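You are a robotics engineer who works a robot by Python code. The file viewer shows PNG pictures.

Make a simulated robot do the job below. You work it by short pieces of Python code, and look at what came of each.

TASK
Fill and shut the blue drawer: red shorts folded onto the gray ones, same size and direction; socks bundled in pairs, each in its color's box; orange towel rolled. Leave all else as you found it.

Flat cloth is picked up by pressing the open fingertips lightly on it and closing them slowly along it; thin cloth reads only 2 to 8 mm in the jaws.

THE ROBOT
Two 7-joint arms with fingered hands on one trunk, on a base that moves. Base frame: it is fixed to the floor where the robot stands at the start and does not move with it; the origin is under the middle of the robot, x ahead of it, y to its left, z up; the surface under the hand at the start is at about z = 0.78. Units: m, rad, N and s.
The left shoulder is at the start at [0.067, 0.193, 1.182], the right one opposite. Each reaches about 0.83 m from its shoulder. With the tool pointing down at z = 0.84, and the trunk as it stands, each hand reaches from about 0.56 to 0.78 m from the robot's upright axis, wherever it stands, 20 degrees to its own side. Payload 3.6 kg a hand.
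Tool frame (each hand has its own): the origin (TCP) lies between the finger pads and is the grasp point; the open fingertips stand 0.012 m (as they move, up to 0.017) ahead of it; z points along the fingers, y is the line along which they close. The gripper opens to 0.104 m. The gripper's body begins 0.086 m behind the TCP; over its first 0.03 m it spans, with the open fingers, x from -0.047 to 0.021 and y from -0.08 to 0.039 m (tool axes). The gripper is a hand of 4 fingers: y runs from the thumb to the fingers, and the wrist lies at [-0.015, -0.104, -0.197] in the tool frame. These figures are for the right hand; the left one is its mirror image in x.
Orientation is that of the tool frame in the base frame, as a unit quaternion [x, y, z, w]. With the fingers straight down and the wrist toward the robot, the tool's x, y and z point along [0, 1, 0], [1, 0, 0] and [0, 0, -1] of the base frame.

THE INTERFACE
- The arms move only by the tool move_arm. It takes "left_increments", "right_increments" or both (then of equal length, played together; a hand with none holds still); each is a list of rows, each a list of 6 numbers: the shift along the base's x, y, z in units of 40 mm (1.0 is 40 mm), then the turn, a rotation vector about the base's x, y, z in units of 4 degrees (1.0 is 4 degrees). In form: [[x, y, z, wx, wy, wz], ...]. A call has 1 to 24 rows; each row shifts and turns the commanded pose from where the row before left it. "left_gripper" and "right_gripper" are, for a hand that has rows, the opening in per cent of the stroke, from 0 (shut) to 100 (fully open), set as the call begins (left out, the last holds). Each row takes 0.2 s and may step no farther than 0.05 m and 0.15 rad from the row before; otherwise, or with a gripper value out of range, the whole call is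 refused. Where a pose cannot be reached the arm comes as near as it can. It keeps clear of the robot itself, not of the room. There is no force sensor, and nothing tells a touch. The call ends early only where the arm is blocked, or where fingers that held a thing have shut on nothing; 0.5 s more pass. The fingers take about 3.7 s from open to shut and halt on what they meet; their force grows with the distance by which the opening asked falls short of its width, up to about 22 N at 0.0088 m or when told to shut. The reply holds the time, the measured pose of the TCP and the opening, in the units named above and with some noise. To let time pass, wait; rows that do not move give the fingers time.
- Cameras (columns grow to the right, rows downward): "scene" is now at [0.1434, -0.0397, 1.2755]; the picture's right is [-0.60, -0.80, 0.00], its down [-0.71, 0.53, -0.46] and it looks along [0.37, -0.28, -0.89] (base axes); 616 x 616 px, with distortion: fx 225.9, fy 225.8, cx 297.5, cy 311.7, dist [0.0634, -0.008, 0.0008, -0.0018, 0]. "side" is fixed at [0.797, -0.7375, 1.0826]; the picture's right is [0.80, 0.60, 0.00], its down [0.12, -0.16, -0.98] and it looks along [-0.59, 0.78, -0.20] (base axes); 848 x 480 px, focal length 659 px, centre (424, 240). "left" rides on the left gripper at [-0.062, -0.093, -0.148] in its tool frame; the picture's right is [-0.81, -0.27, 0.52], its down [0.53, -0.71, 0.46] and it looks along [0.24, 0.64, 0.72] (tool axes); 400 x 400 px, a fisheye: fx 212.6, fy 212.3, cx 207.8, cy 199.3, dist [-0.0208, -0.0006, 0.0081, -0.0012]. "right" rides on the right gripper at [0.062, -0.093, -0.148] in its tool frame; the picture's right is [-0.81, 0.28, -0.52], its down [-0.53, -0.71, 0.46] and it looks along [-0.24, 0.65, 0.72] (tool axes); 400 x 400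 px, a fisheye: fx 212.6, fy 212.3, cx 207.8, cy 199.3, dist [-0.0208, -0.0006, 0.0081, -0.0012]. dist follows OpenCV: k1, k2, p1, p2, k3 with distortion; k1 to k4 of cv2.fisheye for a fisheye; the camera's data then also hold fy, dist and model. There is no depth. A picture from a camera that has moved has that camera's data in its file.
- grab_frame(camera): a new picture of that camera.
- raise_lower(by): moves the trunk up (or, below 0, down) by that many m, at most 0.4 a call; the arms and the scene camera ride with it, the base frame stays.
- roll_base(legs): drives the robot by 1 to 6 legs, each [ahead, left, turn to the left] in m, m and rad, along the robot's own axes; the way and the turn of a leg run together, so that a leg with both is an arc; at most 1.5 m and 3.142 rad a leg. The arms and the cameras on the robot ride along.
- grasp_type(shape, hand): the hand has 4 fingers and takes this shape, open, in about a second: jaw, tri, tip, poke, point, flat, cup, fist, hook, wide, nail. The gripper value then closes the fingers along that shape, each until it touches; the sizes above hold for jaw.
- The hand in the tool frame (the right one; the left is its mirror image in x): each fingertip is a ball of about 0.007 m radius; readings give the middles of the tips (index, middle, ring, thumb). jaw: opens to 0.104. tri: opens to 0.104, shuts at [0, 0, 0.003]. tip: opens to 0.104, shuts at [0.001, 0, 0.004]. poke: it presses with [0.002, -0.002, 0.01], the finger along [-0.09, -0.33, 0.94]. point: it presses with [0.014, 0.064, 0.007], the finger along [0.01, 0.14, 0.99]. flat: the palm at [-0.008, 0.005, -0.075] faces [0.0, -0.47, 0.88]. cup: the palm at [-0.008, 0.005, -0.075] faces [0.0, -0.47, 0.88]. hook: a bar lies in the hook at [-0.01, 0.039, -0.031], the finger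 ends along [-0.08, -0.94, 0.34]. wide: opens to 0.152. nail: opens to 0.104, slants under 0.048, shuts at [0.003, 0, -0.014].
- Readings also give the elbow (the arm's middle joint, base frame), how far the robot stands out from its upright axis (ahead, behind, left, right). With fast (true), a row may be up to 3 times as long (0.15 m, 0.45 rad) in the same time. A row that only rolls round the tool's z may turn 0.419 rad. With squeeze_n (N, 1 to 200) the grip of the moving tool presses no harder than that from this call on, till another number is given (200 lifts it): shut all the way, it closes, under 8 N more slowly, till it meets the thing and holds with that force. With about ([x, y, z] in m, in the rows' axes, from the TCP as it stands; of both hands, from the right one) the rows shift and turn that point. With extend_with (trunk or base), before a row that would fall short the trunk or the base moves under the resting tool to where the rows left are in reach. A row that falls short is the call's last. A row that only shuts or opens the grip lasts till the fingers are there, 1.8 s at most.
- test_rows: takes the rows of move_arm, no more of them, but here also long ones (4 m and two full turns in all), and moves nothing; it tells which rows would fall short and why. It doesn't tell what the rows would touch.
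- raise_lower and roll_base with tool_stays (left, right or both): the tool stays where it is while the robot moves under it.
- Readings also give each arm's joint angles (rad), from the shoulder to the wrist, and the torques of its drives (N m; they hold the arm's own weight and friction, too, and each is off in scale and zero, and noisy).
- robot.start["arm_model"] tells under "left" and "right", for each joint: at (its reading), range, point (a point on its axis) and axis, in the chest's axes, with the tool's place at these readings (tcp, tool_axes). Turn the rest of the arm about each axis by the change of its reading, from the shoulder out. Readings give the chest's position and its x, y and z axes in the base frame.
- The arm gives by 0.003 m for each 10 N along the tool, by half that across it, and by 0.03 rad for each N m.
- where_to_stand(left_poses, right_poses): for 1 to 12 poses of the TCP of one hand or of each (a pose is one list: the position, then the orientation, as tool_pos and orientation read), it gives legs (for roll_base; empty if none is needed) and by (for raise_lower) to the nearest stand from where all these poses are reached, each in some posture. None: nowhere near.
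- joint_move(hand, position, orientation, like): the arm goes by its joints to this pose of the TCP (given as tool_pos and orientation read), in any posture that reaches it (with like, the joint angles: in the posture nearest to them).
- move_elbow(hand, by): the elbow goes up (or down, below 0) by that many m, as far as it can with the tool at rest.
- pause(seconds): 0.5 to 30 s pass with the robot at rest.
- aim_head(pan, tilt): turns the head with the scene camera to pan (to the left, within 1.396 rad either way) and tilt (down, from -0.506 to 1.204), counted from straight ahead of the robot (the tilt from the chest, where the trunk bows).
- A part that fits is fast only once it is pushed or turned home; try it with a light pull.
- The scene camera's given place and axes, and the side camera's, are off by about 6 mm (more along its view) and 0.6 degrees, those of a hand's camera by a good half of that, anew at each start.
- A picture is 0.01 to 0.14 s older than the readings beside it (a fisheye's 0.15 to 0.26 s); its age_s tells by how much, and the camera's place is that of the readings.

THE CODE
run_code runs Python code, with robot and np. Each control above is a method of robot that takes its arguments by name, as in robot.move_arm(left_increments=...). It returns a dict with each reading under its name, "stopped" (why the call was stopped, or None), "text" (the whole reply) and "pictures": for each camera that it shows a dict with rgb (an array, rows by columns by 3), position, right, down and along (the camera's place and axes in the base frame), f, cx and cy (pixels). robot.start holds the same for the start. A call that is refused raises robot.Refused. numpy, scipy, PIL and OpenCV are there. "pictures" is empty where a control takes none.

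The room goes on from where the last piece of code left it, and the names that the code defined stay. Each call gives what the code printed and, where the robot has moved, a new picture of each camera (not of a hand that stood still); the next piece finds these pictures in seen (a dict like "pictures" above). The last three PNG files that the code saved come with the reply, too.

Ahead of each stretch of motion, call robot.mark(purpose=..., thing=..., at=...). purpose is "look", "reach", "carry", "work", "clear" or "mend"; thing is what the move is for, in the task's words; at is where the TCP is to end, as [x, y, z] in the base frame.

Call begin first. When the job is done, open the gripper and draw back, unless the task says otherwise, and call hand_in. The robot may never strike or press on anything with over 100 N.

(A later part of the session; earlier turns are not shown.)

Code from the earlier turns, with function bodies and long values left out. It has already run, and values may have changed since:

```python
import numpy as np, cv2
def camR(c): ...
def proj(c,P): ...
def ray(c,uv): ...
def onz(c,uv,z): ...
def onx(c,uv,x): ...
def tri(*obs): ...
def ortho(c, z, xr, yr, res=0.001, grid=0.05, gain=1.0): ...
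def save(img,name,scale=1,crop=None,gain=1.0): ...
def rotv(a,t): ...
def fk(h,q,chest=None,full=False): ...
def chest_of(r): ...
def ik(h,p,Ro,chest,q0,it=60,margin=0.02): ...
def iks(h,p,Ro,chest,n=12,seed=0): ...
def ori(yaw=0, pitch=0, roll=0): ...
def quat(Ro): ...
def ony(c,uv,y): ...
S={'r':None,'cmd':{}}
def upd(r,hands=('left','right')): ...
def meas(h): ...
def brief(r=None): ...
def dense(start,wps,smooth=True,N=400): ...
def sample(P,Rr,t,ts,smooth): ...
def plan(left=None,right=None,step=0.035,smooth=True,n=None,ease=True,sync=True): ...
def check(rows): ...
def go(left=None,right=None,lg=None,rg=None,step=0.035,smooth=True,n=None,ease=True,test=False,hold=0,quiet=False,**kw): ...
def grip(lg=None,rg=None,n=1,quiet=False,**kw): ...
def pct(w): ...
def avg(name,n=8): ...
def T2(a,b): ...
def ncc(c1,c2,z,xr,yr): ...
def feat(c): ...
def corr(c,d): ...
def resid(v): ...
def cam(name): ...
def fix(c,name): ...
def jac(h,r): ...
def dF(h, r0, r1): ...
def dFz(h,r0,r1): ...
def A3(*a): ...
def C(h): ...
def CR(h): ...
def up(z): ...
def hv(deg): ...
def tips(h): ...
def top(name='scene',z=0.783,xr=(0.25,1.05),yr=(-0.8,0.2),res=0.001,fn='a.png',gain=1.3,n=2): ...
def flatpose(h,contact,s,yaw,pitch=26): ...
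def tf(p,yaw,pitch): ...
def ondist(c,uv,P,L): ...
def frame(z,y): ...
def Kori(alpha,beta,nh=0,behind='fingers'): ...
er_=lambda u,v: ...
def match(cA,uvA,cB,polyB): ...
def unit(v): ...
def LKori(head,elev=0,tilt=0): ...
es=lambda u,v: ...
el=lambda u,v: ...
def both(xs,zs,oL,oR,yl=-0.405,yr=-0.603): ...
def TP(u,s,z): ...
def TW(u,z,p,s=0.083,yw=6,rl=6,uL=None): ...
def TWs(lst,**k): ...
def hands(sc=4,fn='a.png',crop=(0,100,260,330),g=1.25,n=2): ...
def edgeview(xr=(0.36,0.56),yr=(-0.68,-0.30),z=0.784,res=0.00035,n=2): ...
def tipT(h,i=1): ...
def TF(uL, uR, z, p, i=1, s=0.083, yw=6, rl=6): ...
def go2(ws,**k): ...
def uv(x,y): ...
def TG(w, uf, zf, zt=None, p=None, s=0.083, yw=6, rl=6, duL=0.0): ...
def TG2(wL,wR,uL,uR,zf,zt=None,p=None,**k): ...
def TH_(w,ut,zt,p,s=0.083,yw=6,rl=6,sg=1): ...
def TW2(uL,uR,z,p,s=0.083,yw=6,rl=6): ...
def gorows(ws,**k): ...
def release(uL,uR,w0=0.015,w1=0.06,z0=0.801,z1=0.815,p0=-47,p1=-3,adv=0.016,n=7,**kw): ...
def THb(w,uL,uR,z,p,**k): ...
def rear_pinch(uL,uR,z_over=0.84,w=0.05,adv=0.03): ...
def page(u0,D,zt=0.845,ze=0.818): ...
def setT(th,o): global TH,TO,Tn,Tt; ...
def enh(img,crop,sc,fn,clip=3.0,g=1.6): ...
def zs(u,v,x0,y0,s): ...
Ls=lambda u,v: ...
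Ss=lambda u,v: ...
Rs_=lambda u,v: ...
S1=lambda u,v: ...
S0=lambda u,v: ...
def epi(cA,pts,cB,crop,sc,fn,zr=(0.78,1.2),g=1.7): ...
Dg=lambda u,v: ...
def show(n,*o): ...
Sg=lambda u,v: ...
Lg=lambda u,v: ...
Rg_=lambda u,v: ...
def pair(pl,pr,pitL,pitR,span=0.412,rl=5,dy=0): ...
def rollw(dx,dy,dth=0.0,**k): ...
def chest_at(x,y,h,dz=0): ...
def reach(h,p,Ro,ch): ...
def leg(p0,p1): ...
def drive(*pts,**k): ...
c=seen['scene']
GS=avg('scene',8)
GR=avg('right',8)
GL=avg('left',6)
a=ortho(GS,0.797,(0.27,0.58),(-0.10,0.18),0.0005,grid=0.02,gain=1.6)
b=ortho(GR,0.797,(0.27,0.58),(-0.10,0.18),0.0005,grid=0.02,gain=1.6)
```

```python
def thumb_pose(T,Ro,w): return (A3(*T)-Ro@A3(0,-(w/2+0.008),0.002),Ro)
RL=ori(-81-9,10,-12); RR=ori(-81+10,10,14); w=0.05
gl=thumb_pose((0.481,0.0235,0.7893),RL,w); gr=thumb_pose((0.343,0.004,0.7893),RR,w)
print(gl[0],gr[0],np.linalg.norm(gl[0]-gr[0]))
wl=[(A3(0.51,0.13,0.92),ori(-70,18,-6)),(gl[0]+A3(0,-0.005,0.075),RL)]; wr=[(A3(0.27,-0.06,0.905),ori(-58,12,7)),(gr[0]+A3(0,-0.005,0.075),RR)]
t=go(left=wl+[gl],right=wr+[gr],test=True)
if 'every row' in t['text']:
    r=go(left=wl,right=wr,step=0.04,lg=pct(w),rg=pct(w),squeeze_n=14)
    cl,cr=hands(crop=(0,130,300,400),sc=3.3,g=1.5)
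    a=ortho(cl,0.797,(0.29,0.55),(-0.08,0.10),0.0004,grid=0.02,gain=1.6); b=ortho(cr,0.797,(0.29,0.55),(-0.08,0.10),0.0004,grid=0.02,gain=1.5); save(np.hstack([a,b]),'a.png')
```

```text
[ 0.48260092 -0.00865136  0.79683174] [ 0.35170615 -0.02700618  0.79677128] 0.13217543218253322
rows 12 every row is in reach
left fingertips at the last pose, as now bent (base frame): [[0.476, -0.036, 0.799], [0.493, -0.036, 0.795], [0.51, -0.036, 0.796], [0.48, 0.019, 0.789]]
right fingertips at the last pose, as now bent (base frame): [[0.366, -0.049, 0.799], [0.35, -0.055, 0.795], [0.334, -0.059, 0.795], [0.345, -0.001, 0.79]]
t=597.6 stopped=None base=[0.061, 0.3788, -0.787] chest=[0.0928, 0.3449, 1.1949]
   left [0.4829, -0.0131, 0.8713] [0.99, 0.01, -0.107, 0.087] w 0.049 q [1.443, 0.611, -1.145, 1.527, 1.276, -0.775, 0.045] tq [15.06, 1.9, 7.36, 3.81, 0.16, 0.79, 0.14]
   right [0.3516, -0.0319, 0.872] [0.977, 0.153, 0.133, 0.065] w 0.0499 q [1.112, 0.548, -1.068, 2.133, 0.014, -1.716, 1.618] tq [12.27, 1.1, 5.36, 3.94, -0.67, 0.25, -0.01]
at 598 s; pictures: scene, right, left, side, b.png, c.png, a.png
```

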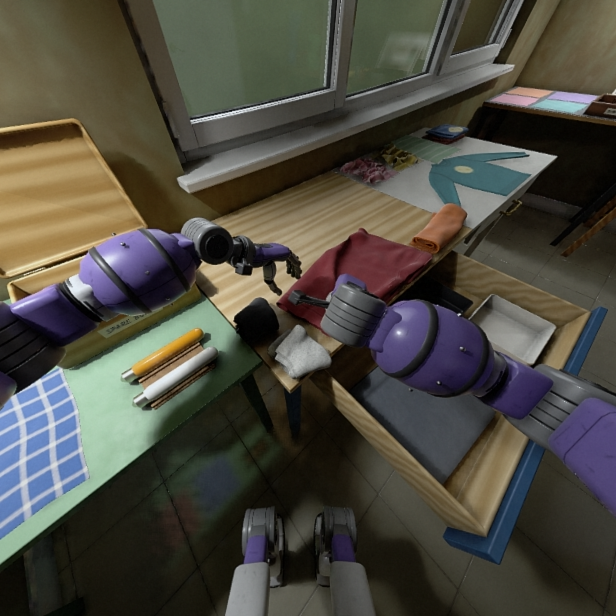

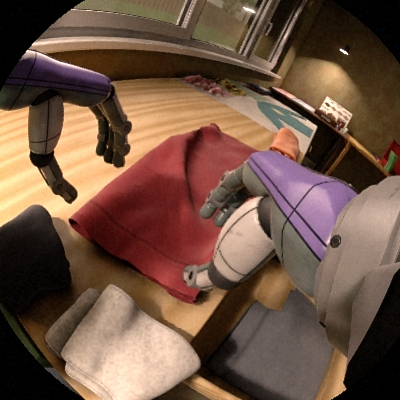

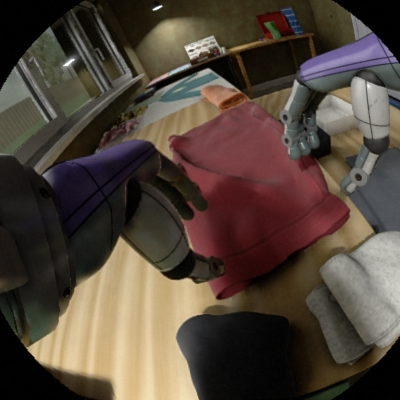

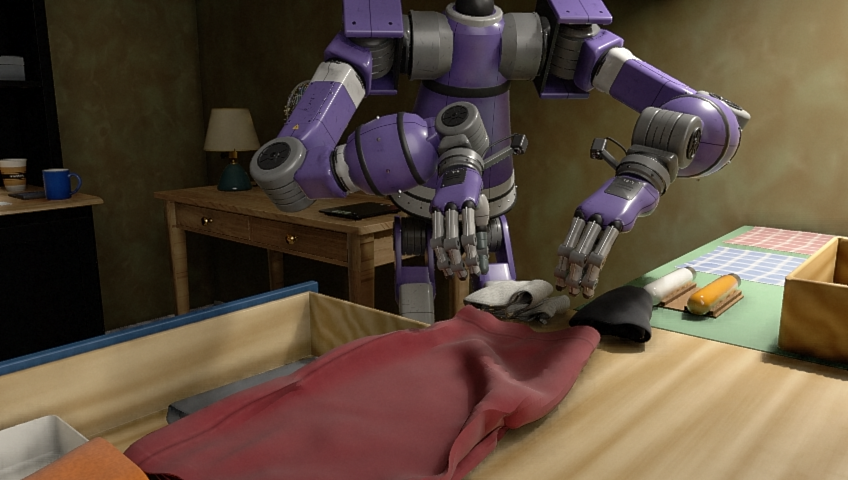

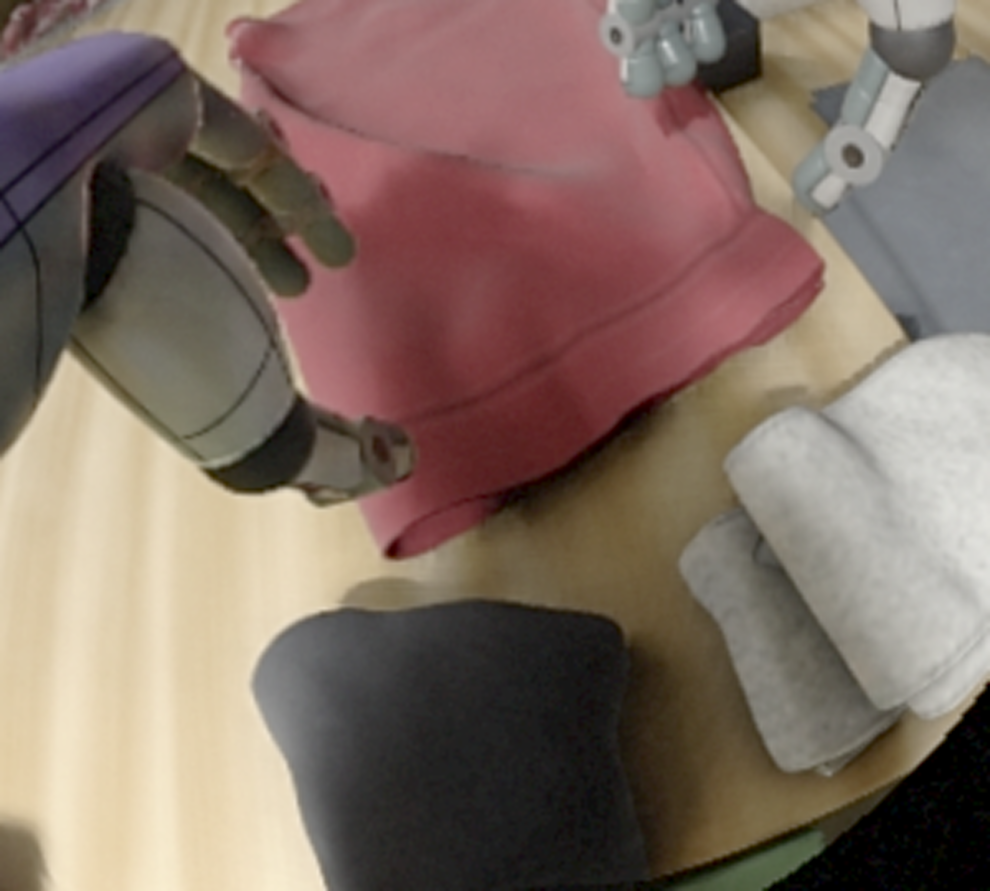

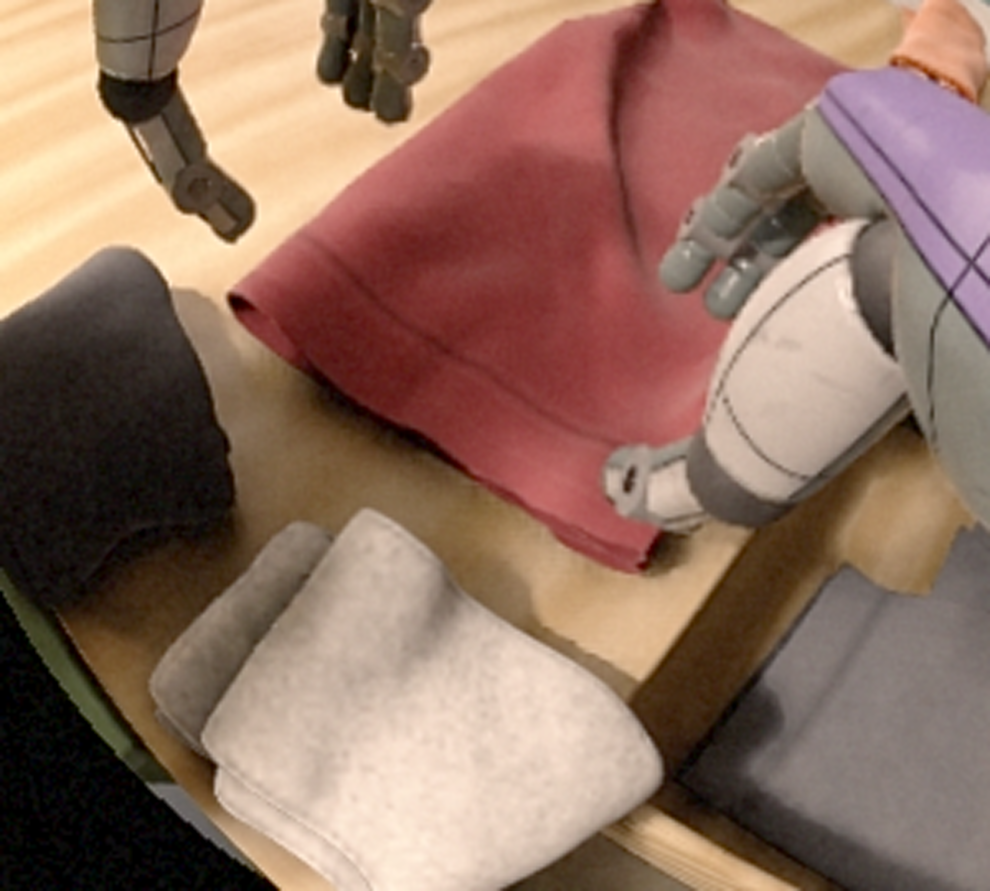

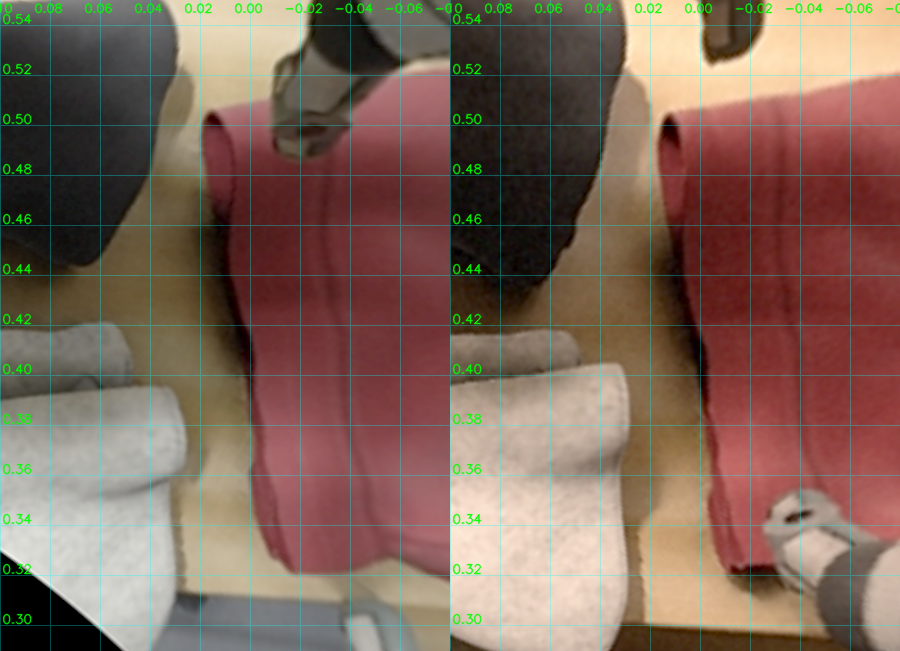

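```python
r0=S['r']
r=go(left=[gl],right=[gr],step=0.02,quiet=True); print(dFz('left',r0,r),dFz('right',r0,r)); print(tips('left'),tips('right'))
cl=avg('left',2); cr=avg('right',2)
A_=np.hstack([cl['rgb'][130:330,140:400],cr['rgb'][130:330,0:260]]); save(A_,'a.png',2.2,gain=1.5)
gl2=(gl[0]+A3(0,-0.002,-0.0035),RL); gr2=(gr[0]+A3(0,-0.002,-0.0035),RR)
r=go(left=[gl2],right=[gr2],n=7,ease=False,lg=0,rg=0,squeeze_n=16,quiet=True)
print(r['left_width'],r['right_width']); print(tips('left'),tips('right'))
cl,cr=hands(crop=(0,130,300,360),sc=3.3,g=1.5)
```

```text
3.9 2.4
[[ 0.4778 -0.0406  0.8009]
 [ 0.4948 -0.0404  0.7978]
 [ 0.5117 -0.0405  0.7984]
 [ 0.4811  0.0237  0.7894]] [[ 0.3671 -0.0557  0.8002]
 [ 0.3514 -0.0608  0.7969]
 [ 0.3358 -0.065   0.7966]
 [ 0.3423  0.0032  0.7887]]
  off left [-0.0009 -0.      0.005 ]
  off right [0.001  0.0012 0.006 ]
0.0 0.0
[[ 0.479  -0.0176  0.796 ]
 [ 0.4917 -0.0193  0.7938]
 [ 0.5086 -0.0114  0.7932]
 [ 0.4823 -0.0029  0.7937]] [[ 0.3566 -0.0311  0.7971]
 [ 0.3459 -0.0358  0.7938]
 [ 0.327  -0.0371  0.7931]
 [ 0.3499 -0.0182  0.7932]]
at 603 s; pictures: scene, right, left, side, a.png, b.png, c.png
```

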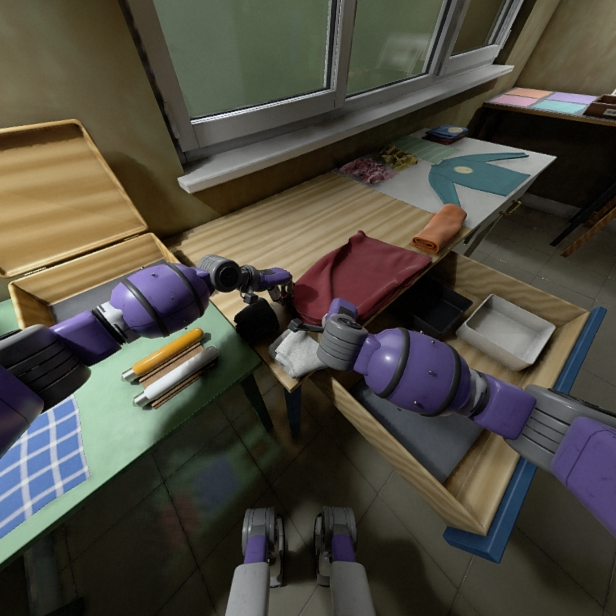

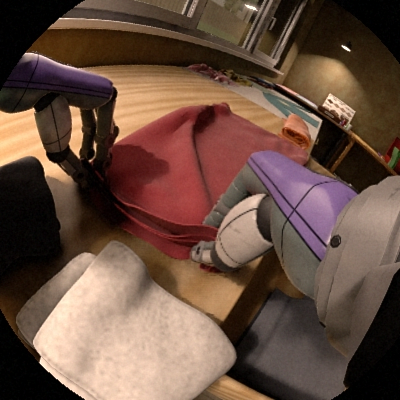

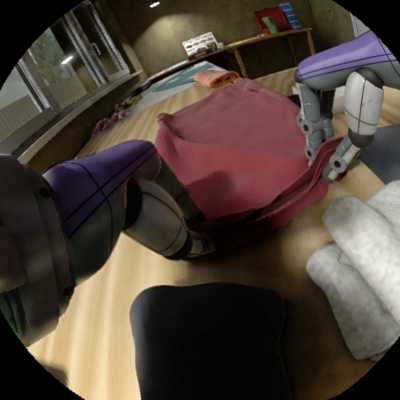

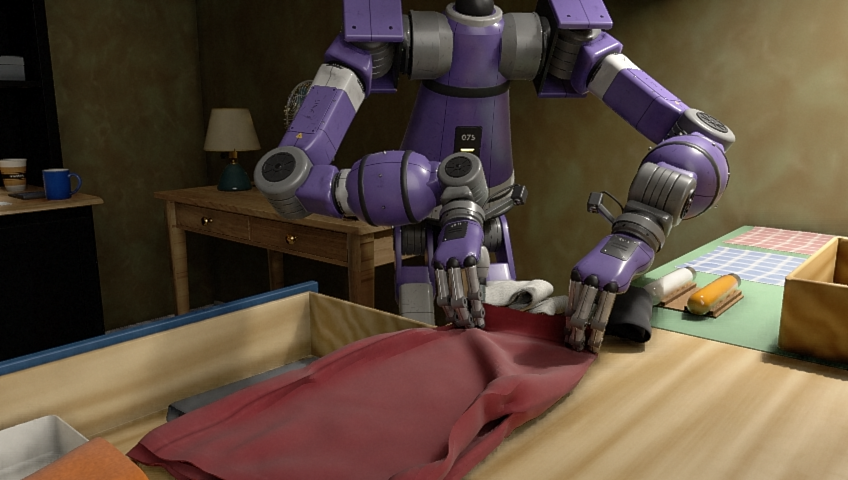

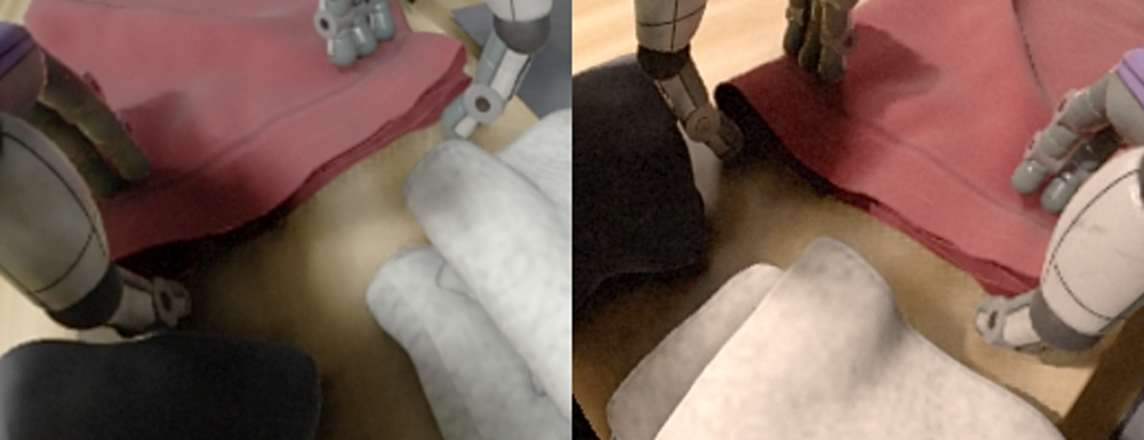

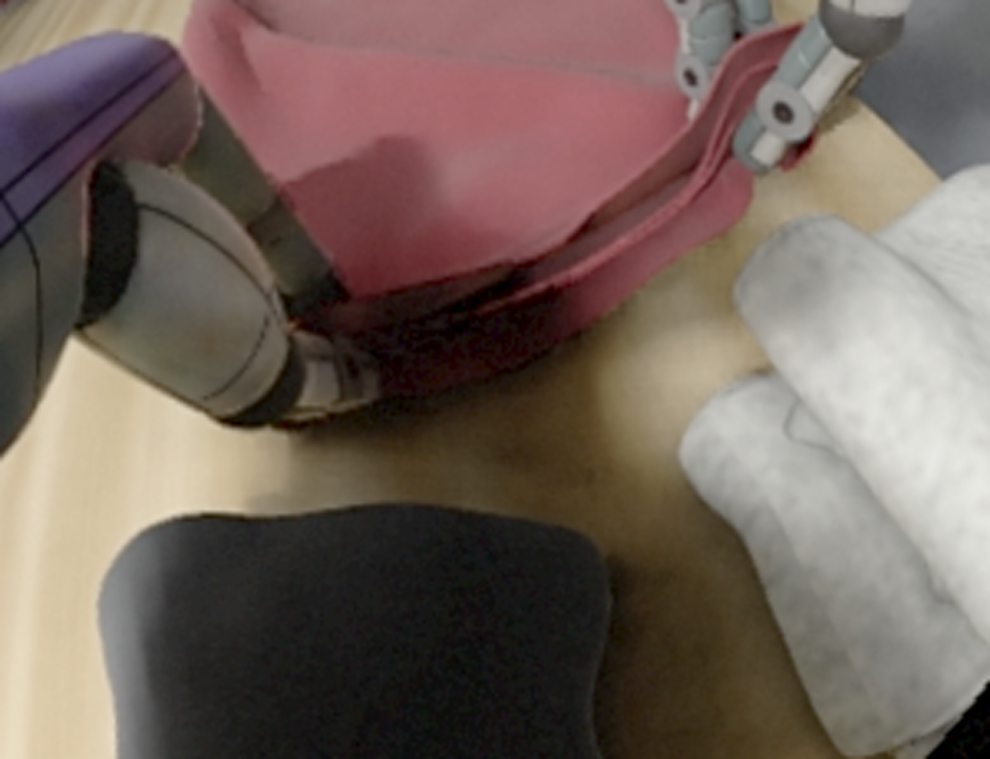

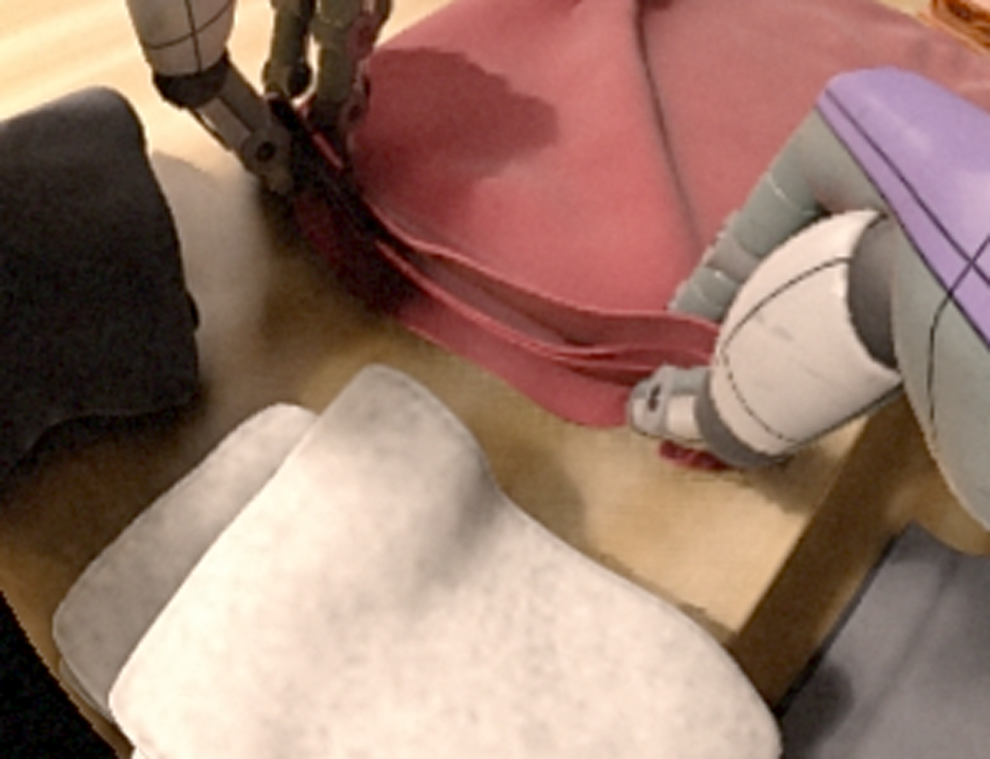

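```python
def hold(mid,head,pit,span=0.131,rL=12,rR=14,yL=9,yR=10,dz=0.0):
    m=A3(*mid); n=hv(head+90)
    return [(m+n*span/2+up(dz/2),ori(head-yL,pit,-rL)),(m-n*span/2-up(dz/2),ori(head+yR,pit,rR))]
m0=(C('left')+C('right'))/2; print(m0)
W=[hold((0.417,-0.022,0.85),-81,14),hold((0.425,-0.07,1.0),-79,18),hold((0.44,-0.125,1.15),-74,24),hold((0.45,-0.15,1.265),-68,30)]
t=go2(W,test=True)
if 'every row' in t['text']:
    robot.mark(purpose='carry',thing='red shorts',at=[0.45,-0.15,1.265])
    r=go2(W[:1],step=0.02,quiet=True); print(r['left_width'],r['right_width'])
    cl,cr=hands(crop=(0,130,300,360),sc=3,g=1.6)
```

```text
[ 0.41715353 -0.01982877  0.79330151]
rows 15 every row is in reach
left fingertips at the last pose, as now bent (base frame): [[0.51, -0.133, 1.265], [0.523, -0.132, 1.264], [0.536, -0.119, 1.259], [0.509, -0.119, 1.258]]
right fingertips at the last pose, as now bent (base frame): [[0.394, -0.178, 1.265], [0.384, -0.185, 1.262], [0.367, -0.189, 1.259], [0.386, -0.167, 1.257]]
0.0 0.0
at 605 s; pictures: scene, right, left, side, b.png, c.png
```

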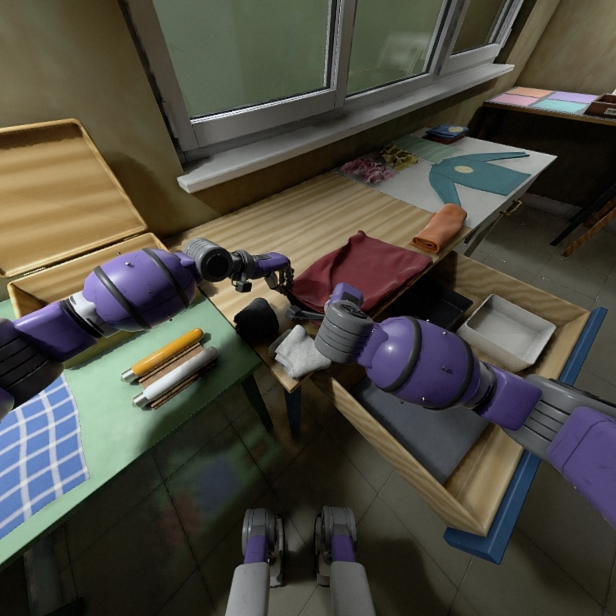

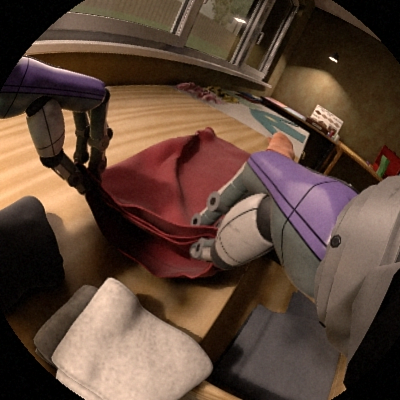

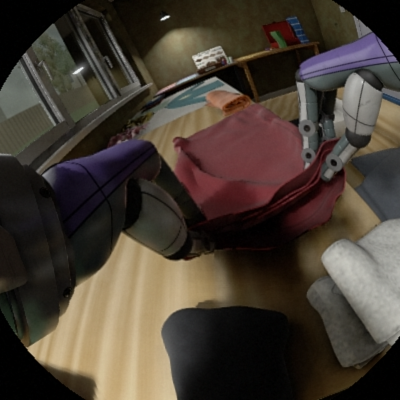

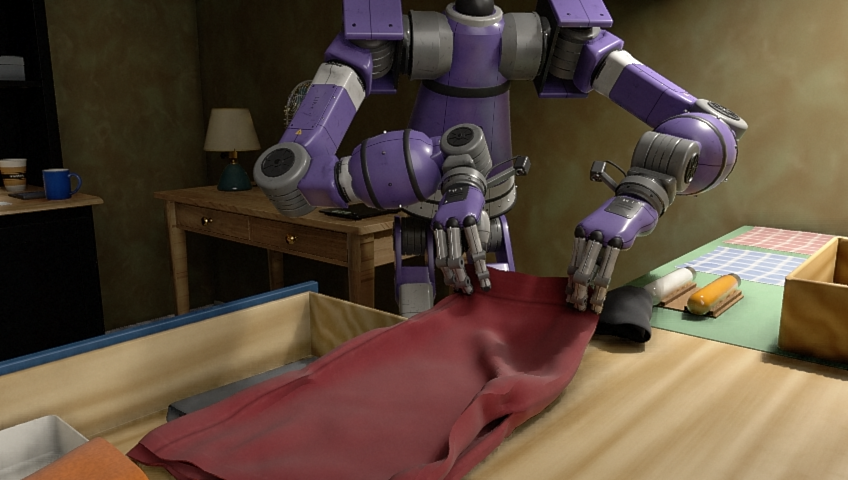

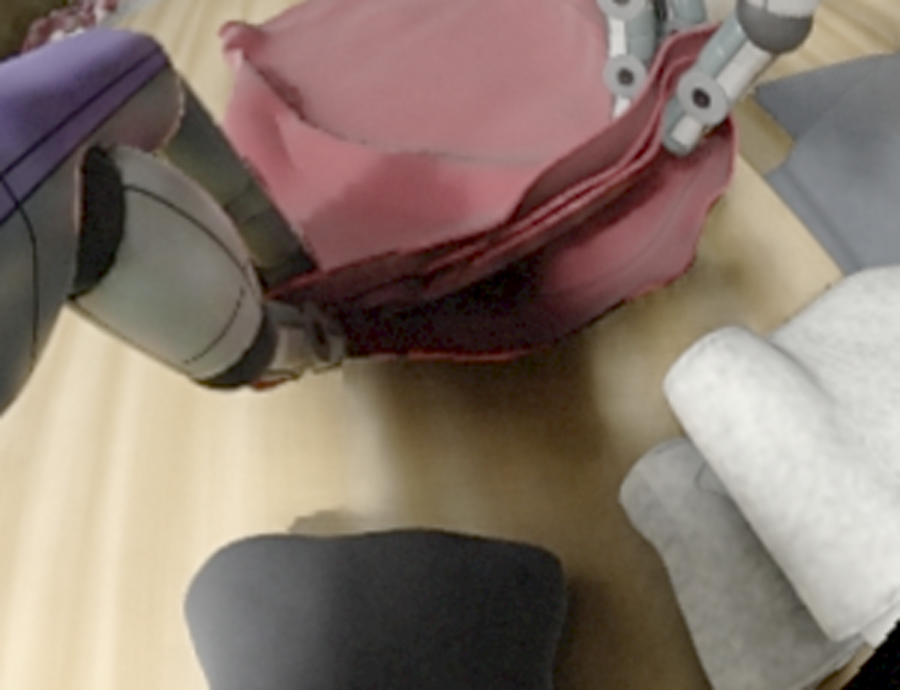

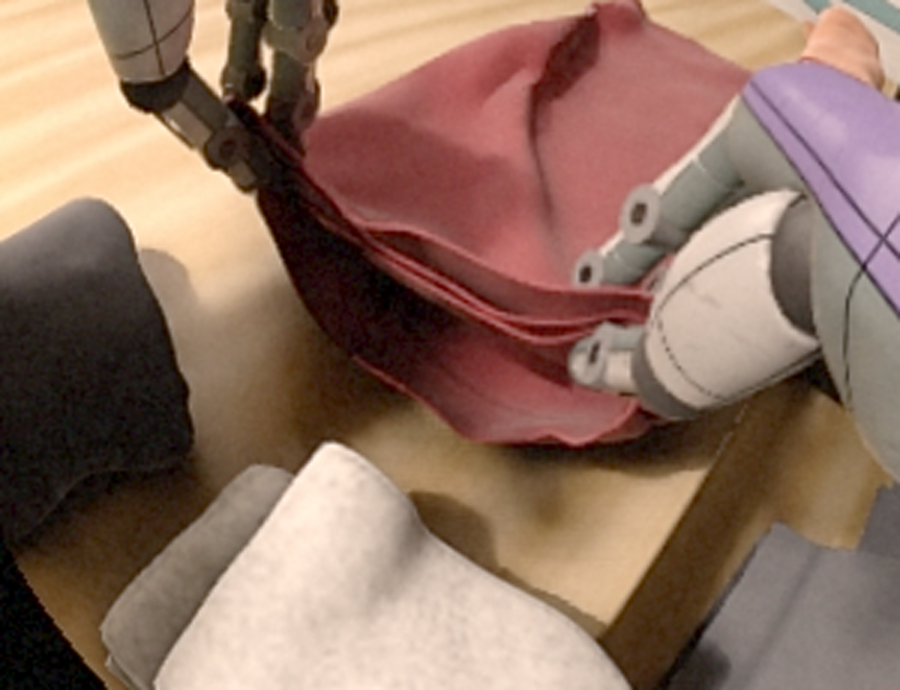

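```python
r=go2(W[1:],step=0.028,quiet=True); print(r['left_width'],r['right_width'])
c=avg('scene',1); d=avg('side',1)
enh(c,(230,20,480,370),3,'a.png',clip=2.5,g=2.0)
```

```text
0.0 0.0
at 609 s; pictures: scene, right, left, side, a.png
```

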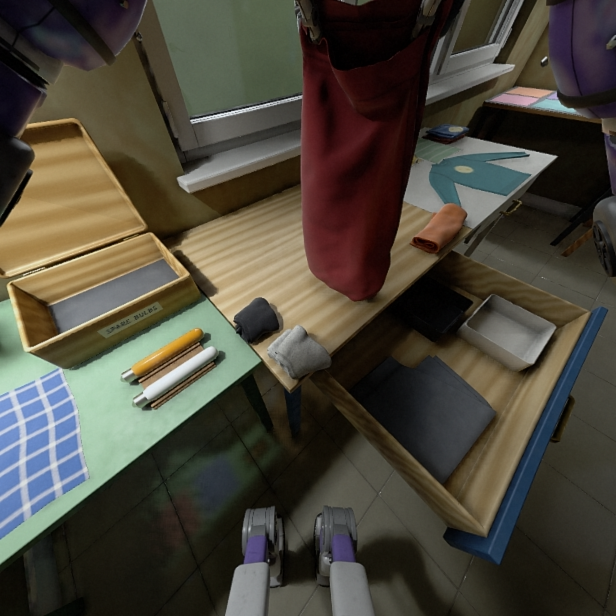

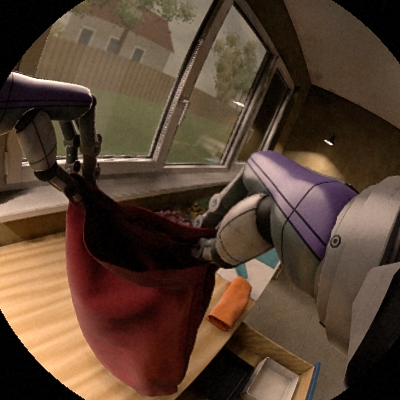

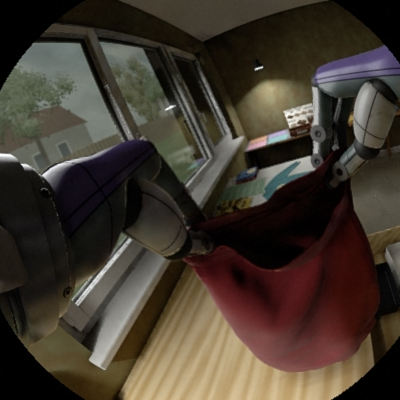

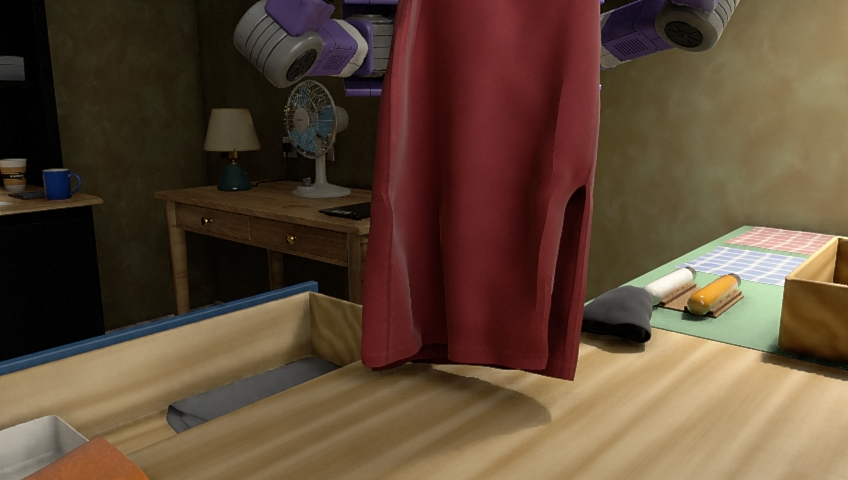

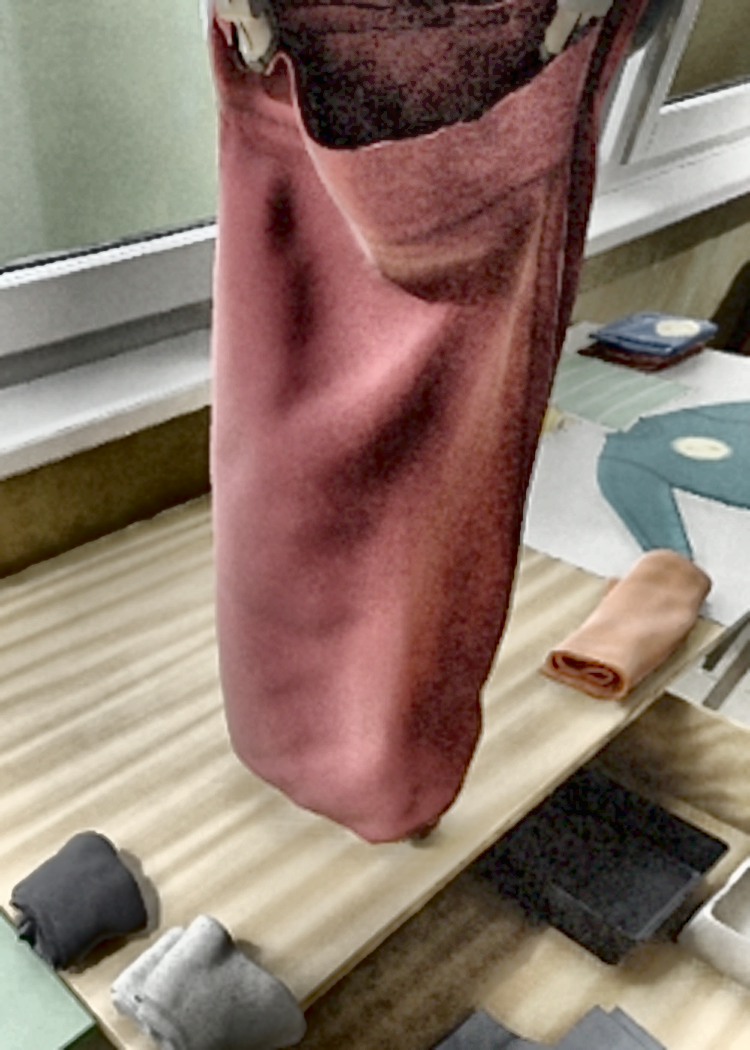

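```python
W=[hold((0.45,-0.15,1.275),-68,30,span=0.13,rL=-3,rR=28,dz=0.036)]
t=go2(W,test=True)
if 'every row' in t['text']:
    r=go2(W,n=5,quiet=True); r=robot.pause(seconds=2); S['r']=r
    c=avg('scene',2); d=avg('side',2)
    enh(c,(230,20,480,370),2.6,'a.png',clip=2.5,g=2.0); enh(d,(300,0,680,420),2.2,'b.png',clip=2)
```

```text
rows 3 every row is in reach
left fingertips at the last pose, as now bent (base frame): [[0.509, -0.134, 1.291], [0.522, -0.132, 1.294], [0.536, -0.12, 1.294], [0.511, -0.119, 1.286]]
right fingertips at the last pose, as now bent (base frame): [[0.4, -0.172, 1.259], [0.385, -0.184, 1.25], [0.369, -0.186, 1.245], [0.389, -0.167, 1.251]]
at 615 s; pictures: scene, right, left, side, a.png, b.png
```

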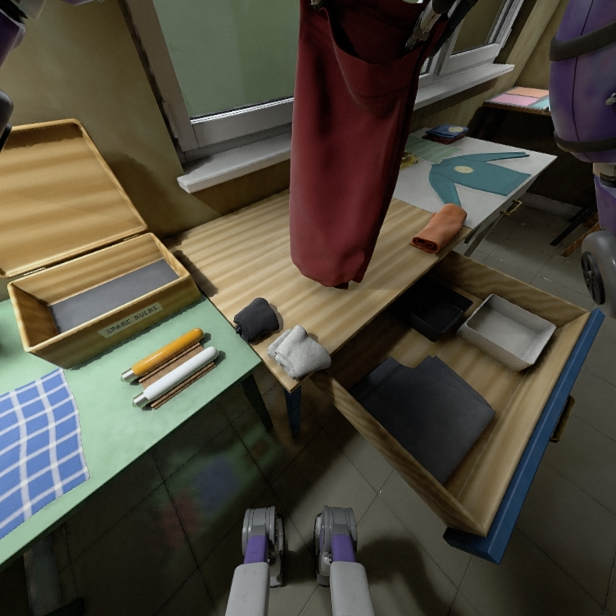

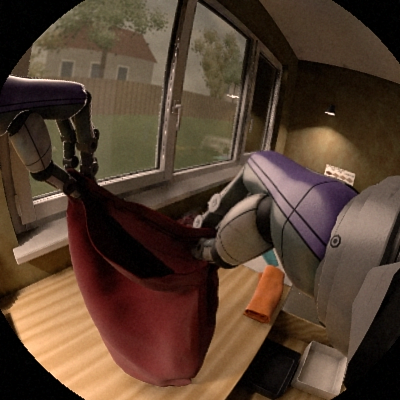

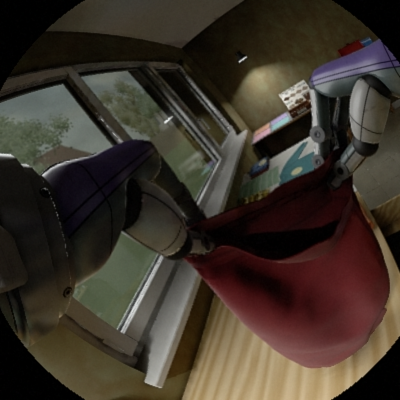

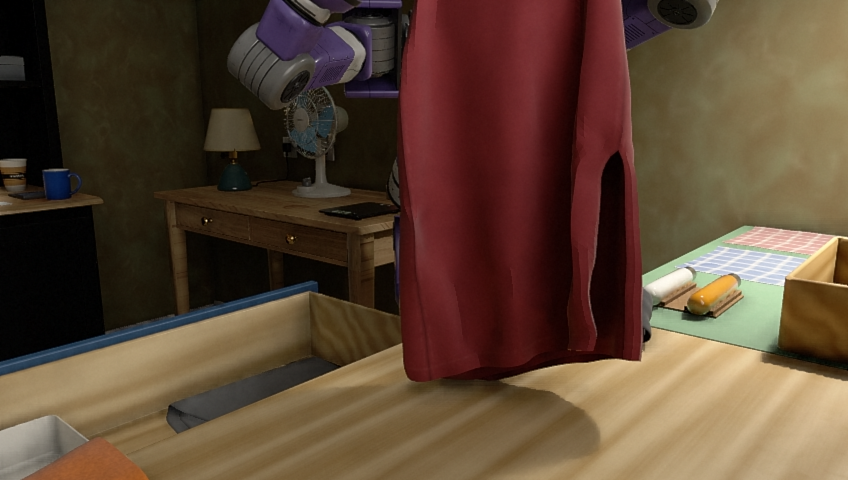

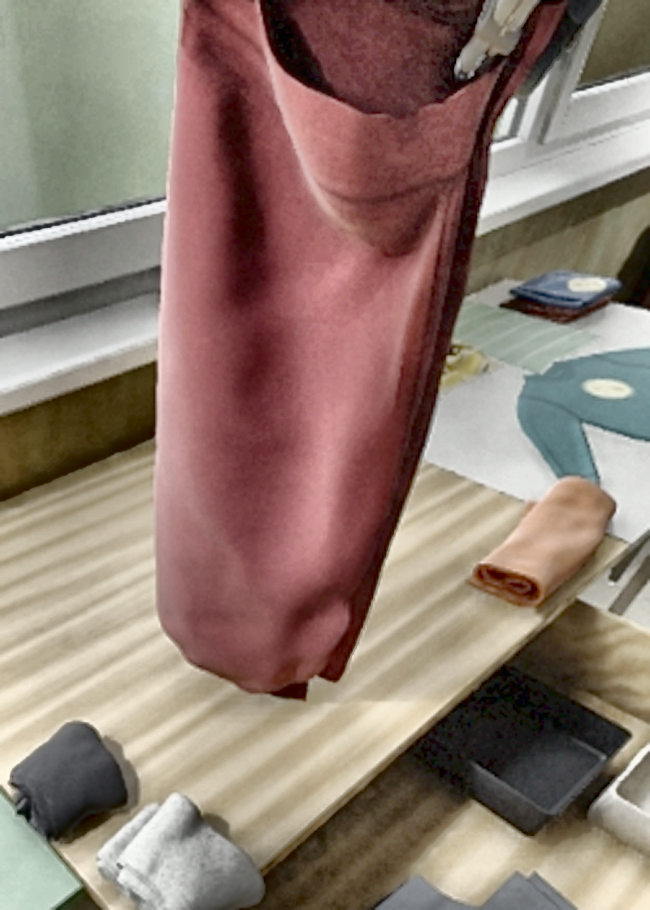

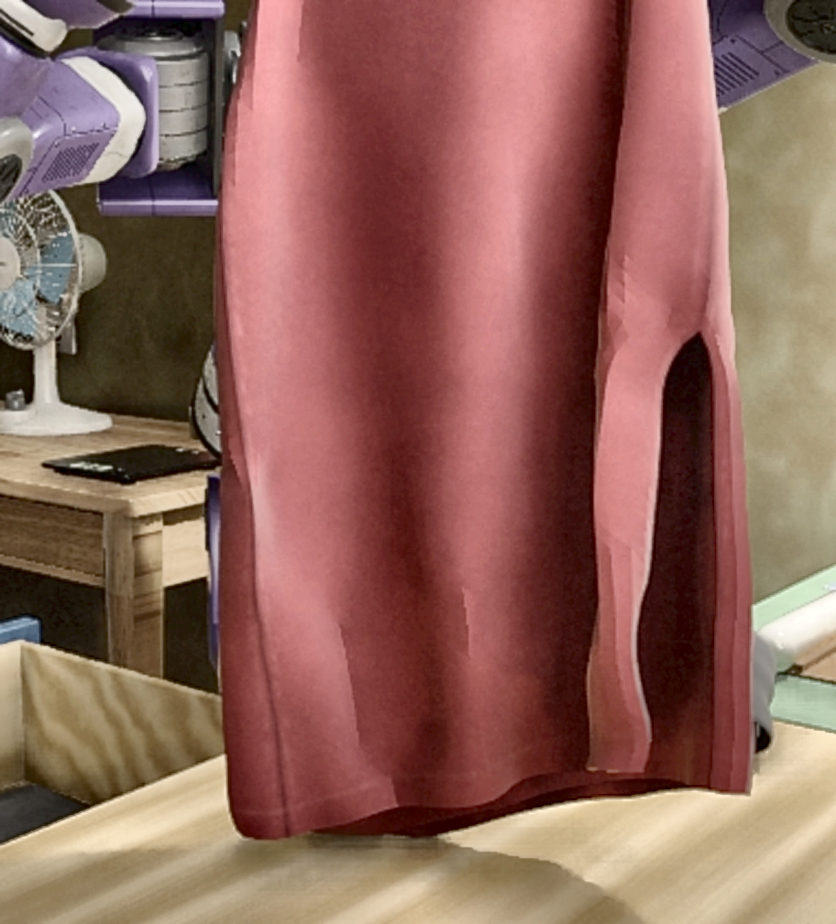

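```python
import inspect
c=avg('scene',4); save(c['rgb'],'a.png',scale=1.6,gain=1.3)
s=avg('side',4); save(s['rgb'],'b.png',scale=1.4,gain=1.2)
brief(S['r'])
print(S['r']['text'])
print({k:(np.round(v[0],3),np.round(v[1],2)) for k,v in S['cmd'].items()})
```

```text
t=615.2 stopped=None base=[0.061, 0.3788, -0.787] chest=[0.0929, 0.3448, 1.1951]
   left [0.5101, -0.1258, 1.2909] [0.961, 0.102, 0.053, 0.253] w 0.0 q [2.192, 0.288, -1.028, 1.251, 1.054, -1.098, 0.372] tq [18.8, 2.02, 7.33, 0.85, -1.03, 0.95, 0.11]
   right [0.3913, -0.1738, 1.2566] [0.918, 0.199, 0.294, 0.178] w 0.0 q [1.758, 0.553, -0.581, 1.892, 0.483, -1.637, 1.185] tq [16.81, 1.57, 5.98, 0.54, -0.82, 0.42, -0.05]
clock: 615.2
left_tool_pos: [0.5101, -0.1258, 1.2909]
left_orientation: [0.961, 0.102, 0.053, 0.253]
left_width: 0.0
left_shape: jaw
left_fingertips: [[-0.0019, 0.0062, 0.0051], [0.0111, 0.0082, 0.0042], [0.0274, 0.0007, -0.0004], [0.0015, -0.0085, 0.0029]]
left_joint angles: [2.192, 0.288, -1.028, 1.251, 1.054, -1.098, 0.372]
left_joint torques: [18.8, 2.02, 7.33, 0.85, -1.03, 0.95, 0.11]
left_elbow: [0.499, 0.299, 1.249]
right_tool_pos: [0.3913, -0.1738, 1.2566]
right_orientation: [0.918, 0.199, 0.294, 0.178]
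right_width: 0.0
right_shape: jaw
right_fingertips: [[0.0094, 0.0032, 0.0035], [-0.0117, 0.0039, 0.0049], [-0.0277, -0.0007, -0.0011], [-0.0002, -0.0084, 0.003]]
right_joint angles: [1.758, 0.553, -0.581, 1.892, 0.483, -1.637, 1.185]
right_joint torques: [16.81, 1.57, 5.98, 0.54, -0.82, 0.42, -0.05]
right_elbow: [0.051, -0.101, 1.135]
trunk travel left (down, up): [-0.419, 0.118]
robot x, y, heading: [0.061, 0.3788, -0.787]
stands out: [0.71, 0.26, 0.34, 0.42]
chest position: [0.0929, 0.3448, 1.1951]
chest axes: [[0.6276, -0.6364, -0.4485], [0.712, 0.7022, 0.0], [0.3149, -0.3193, 0.8938]]
head pan, tilt: [0.0, 0.918]
{'left': (array([ 0.51 , -0.126,  1.293]), array([[ 0.97,  0.17,  0.16],
       [ 0.22, -0.85, -0.48],
       [ 0.05,  0.5 , -0.86]])), 'right': (array([ 0.39 , -0.174,  1.257]), array([[ 0.75,  0.26,  0.61],
       [ 0.47, -0.86, -0.21],
       [ 0.47,  0.44, -0.76]]))}
at 616 s; pictures: a.png, b.png
```

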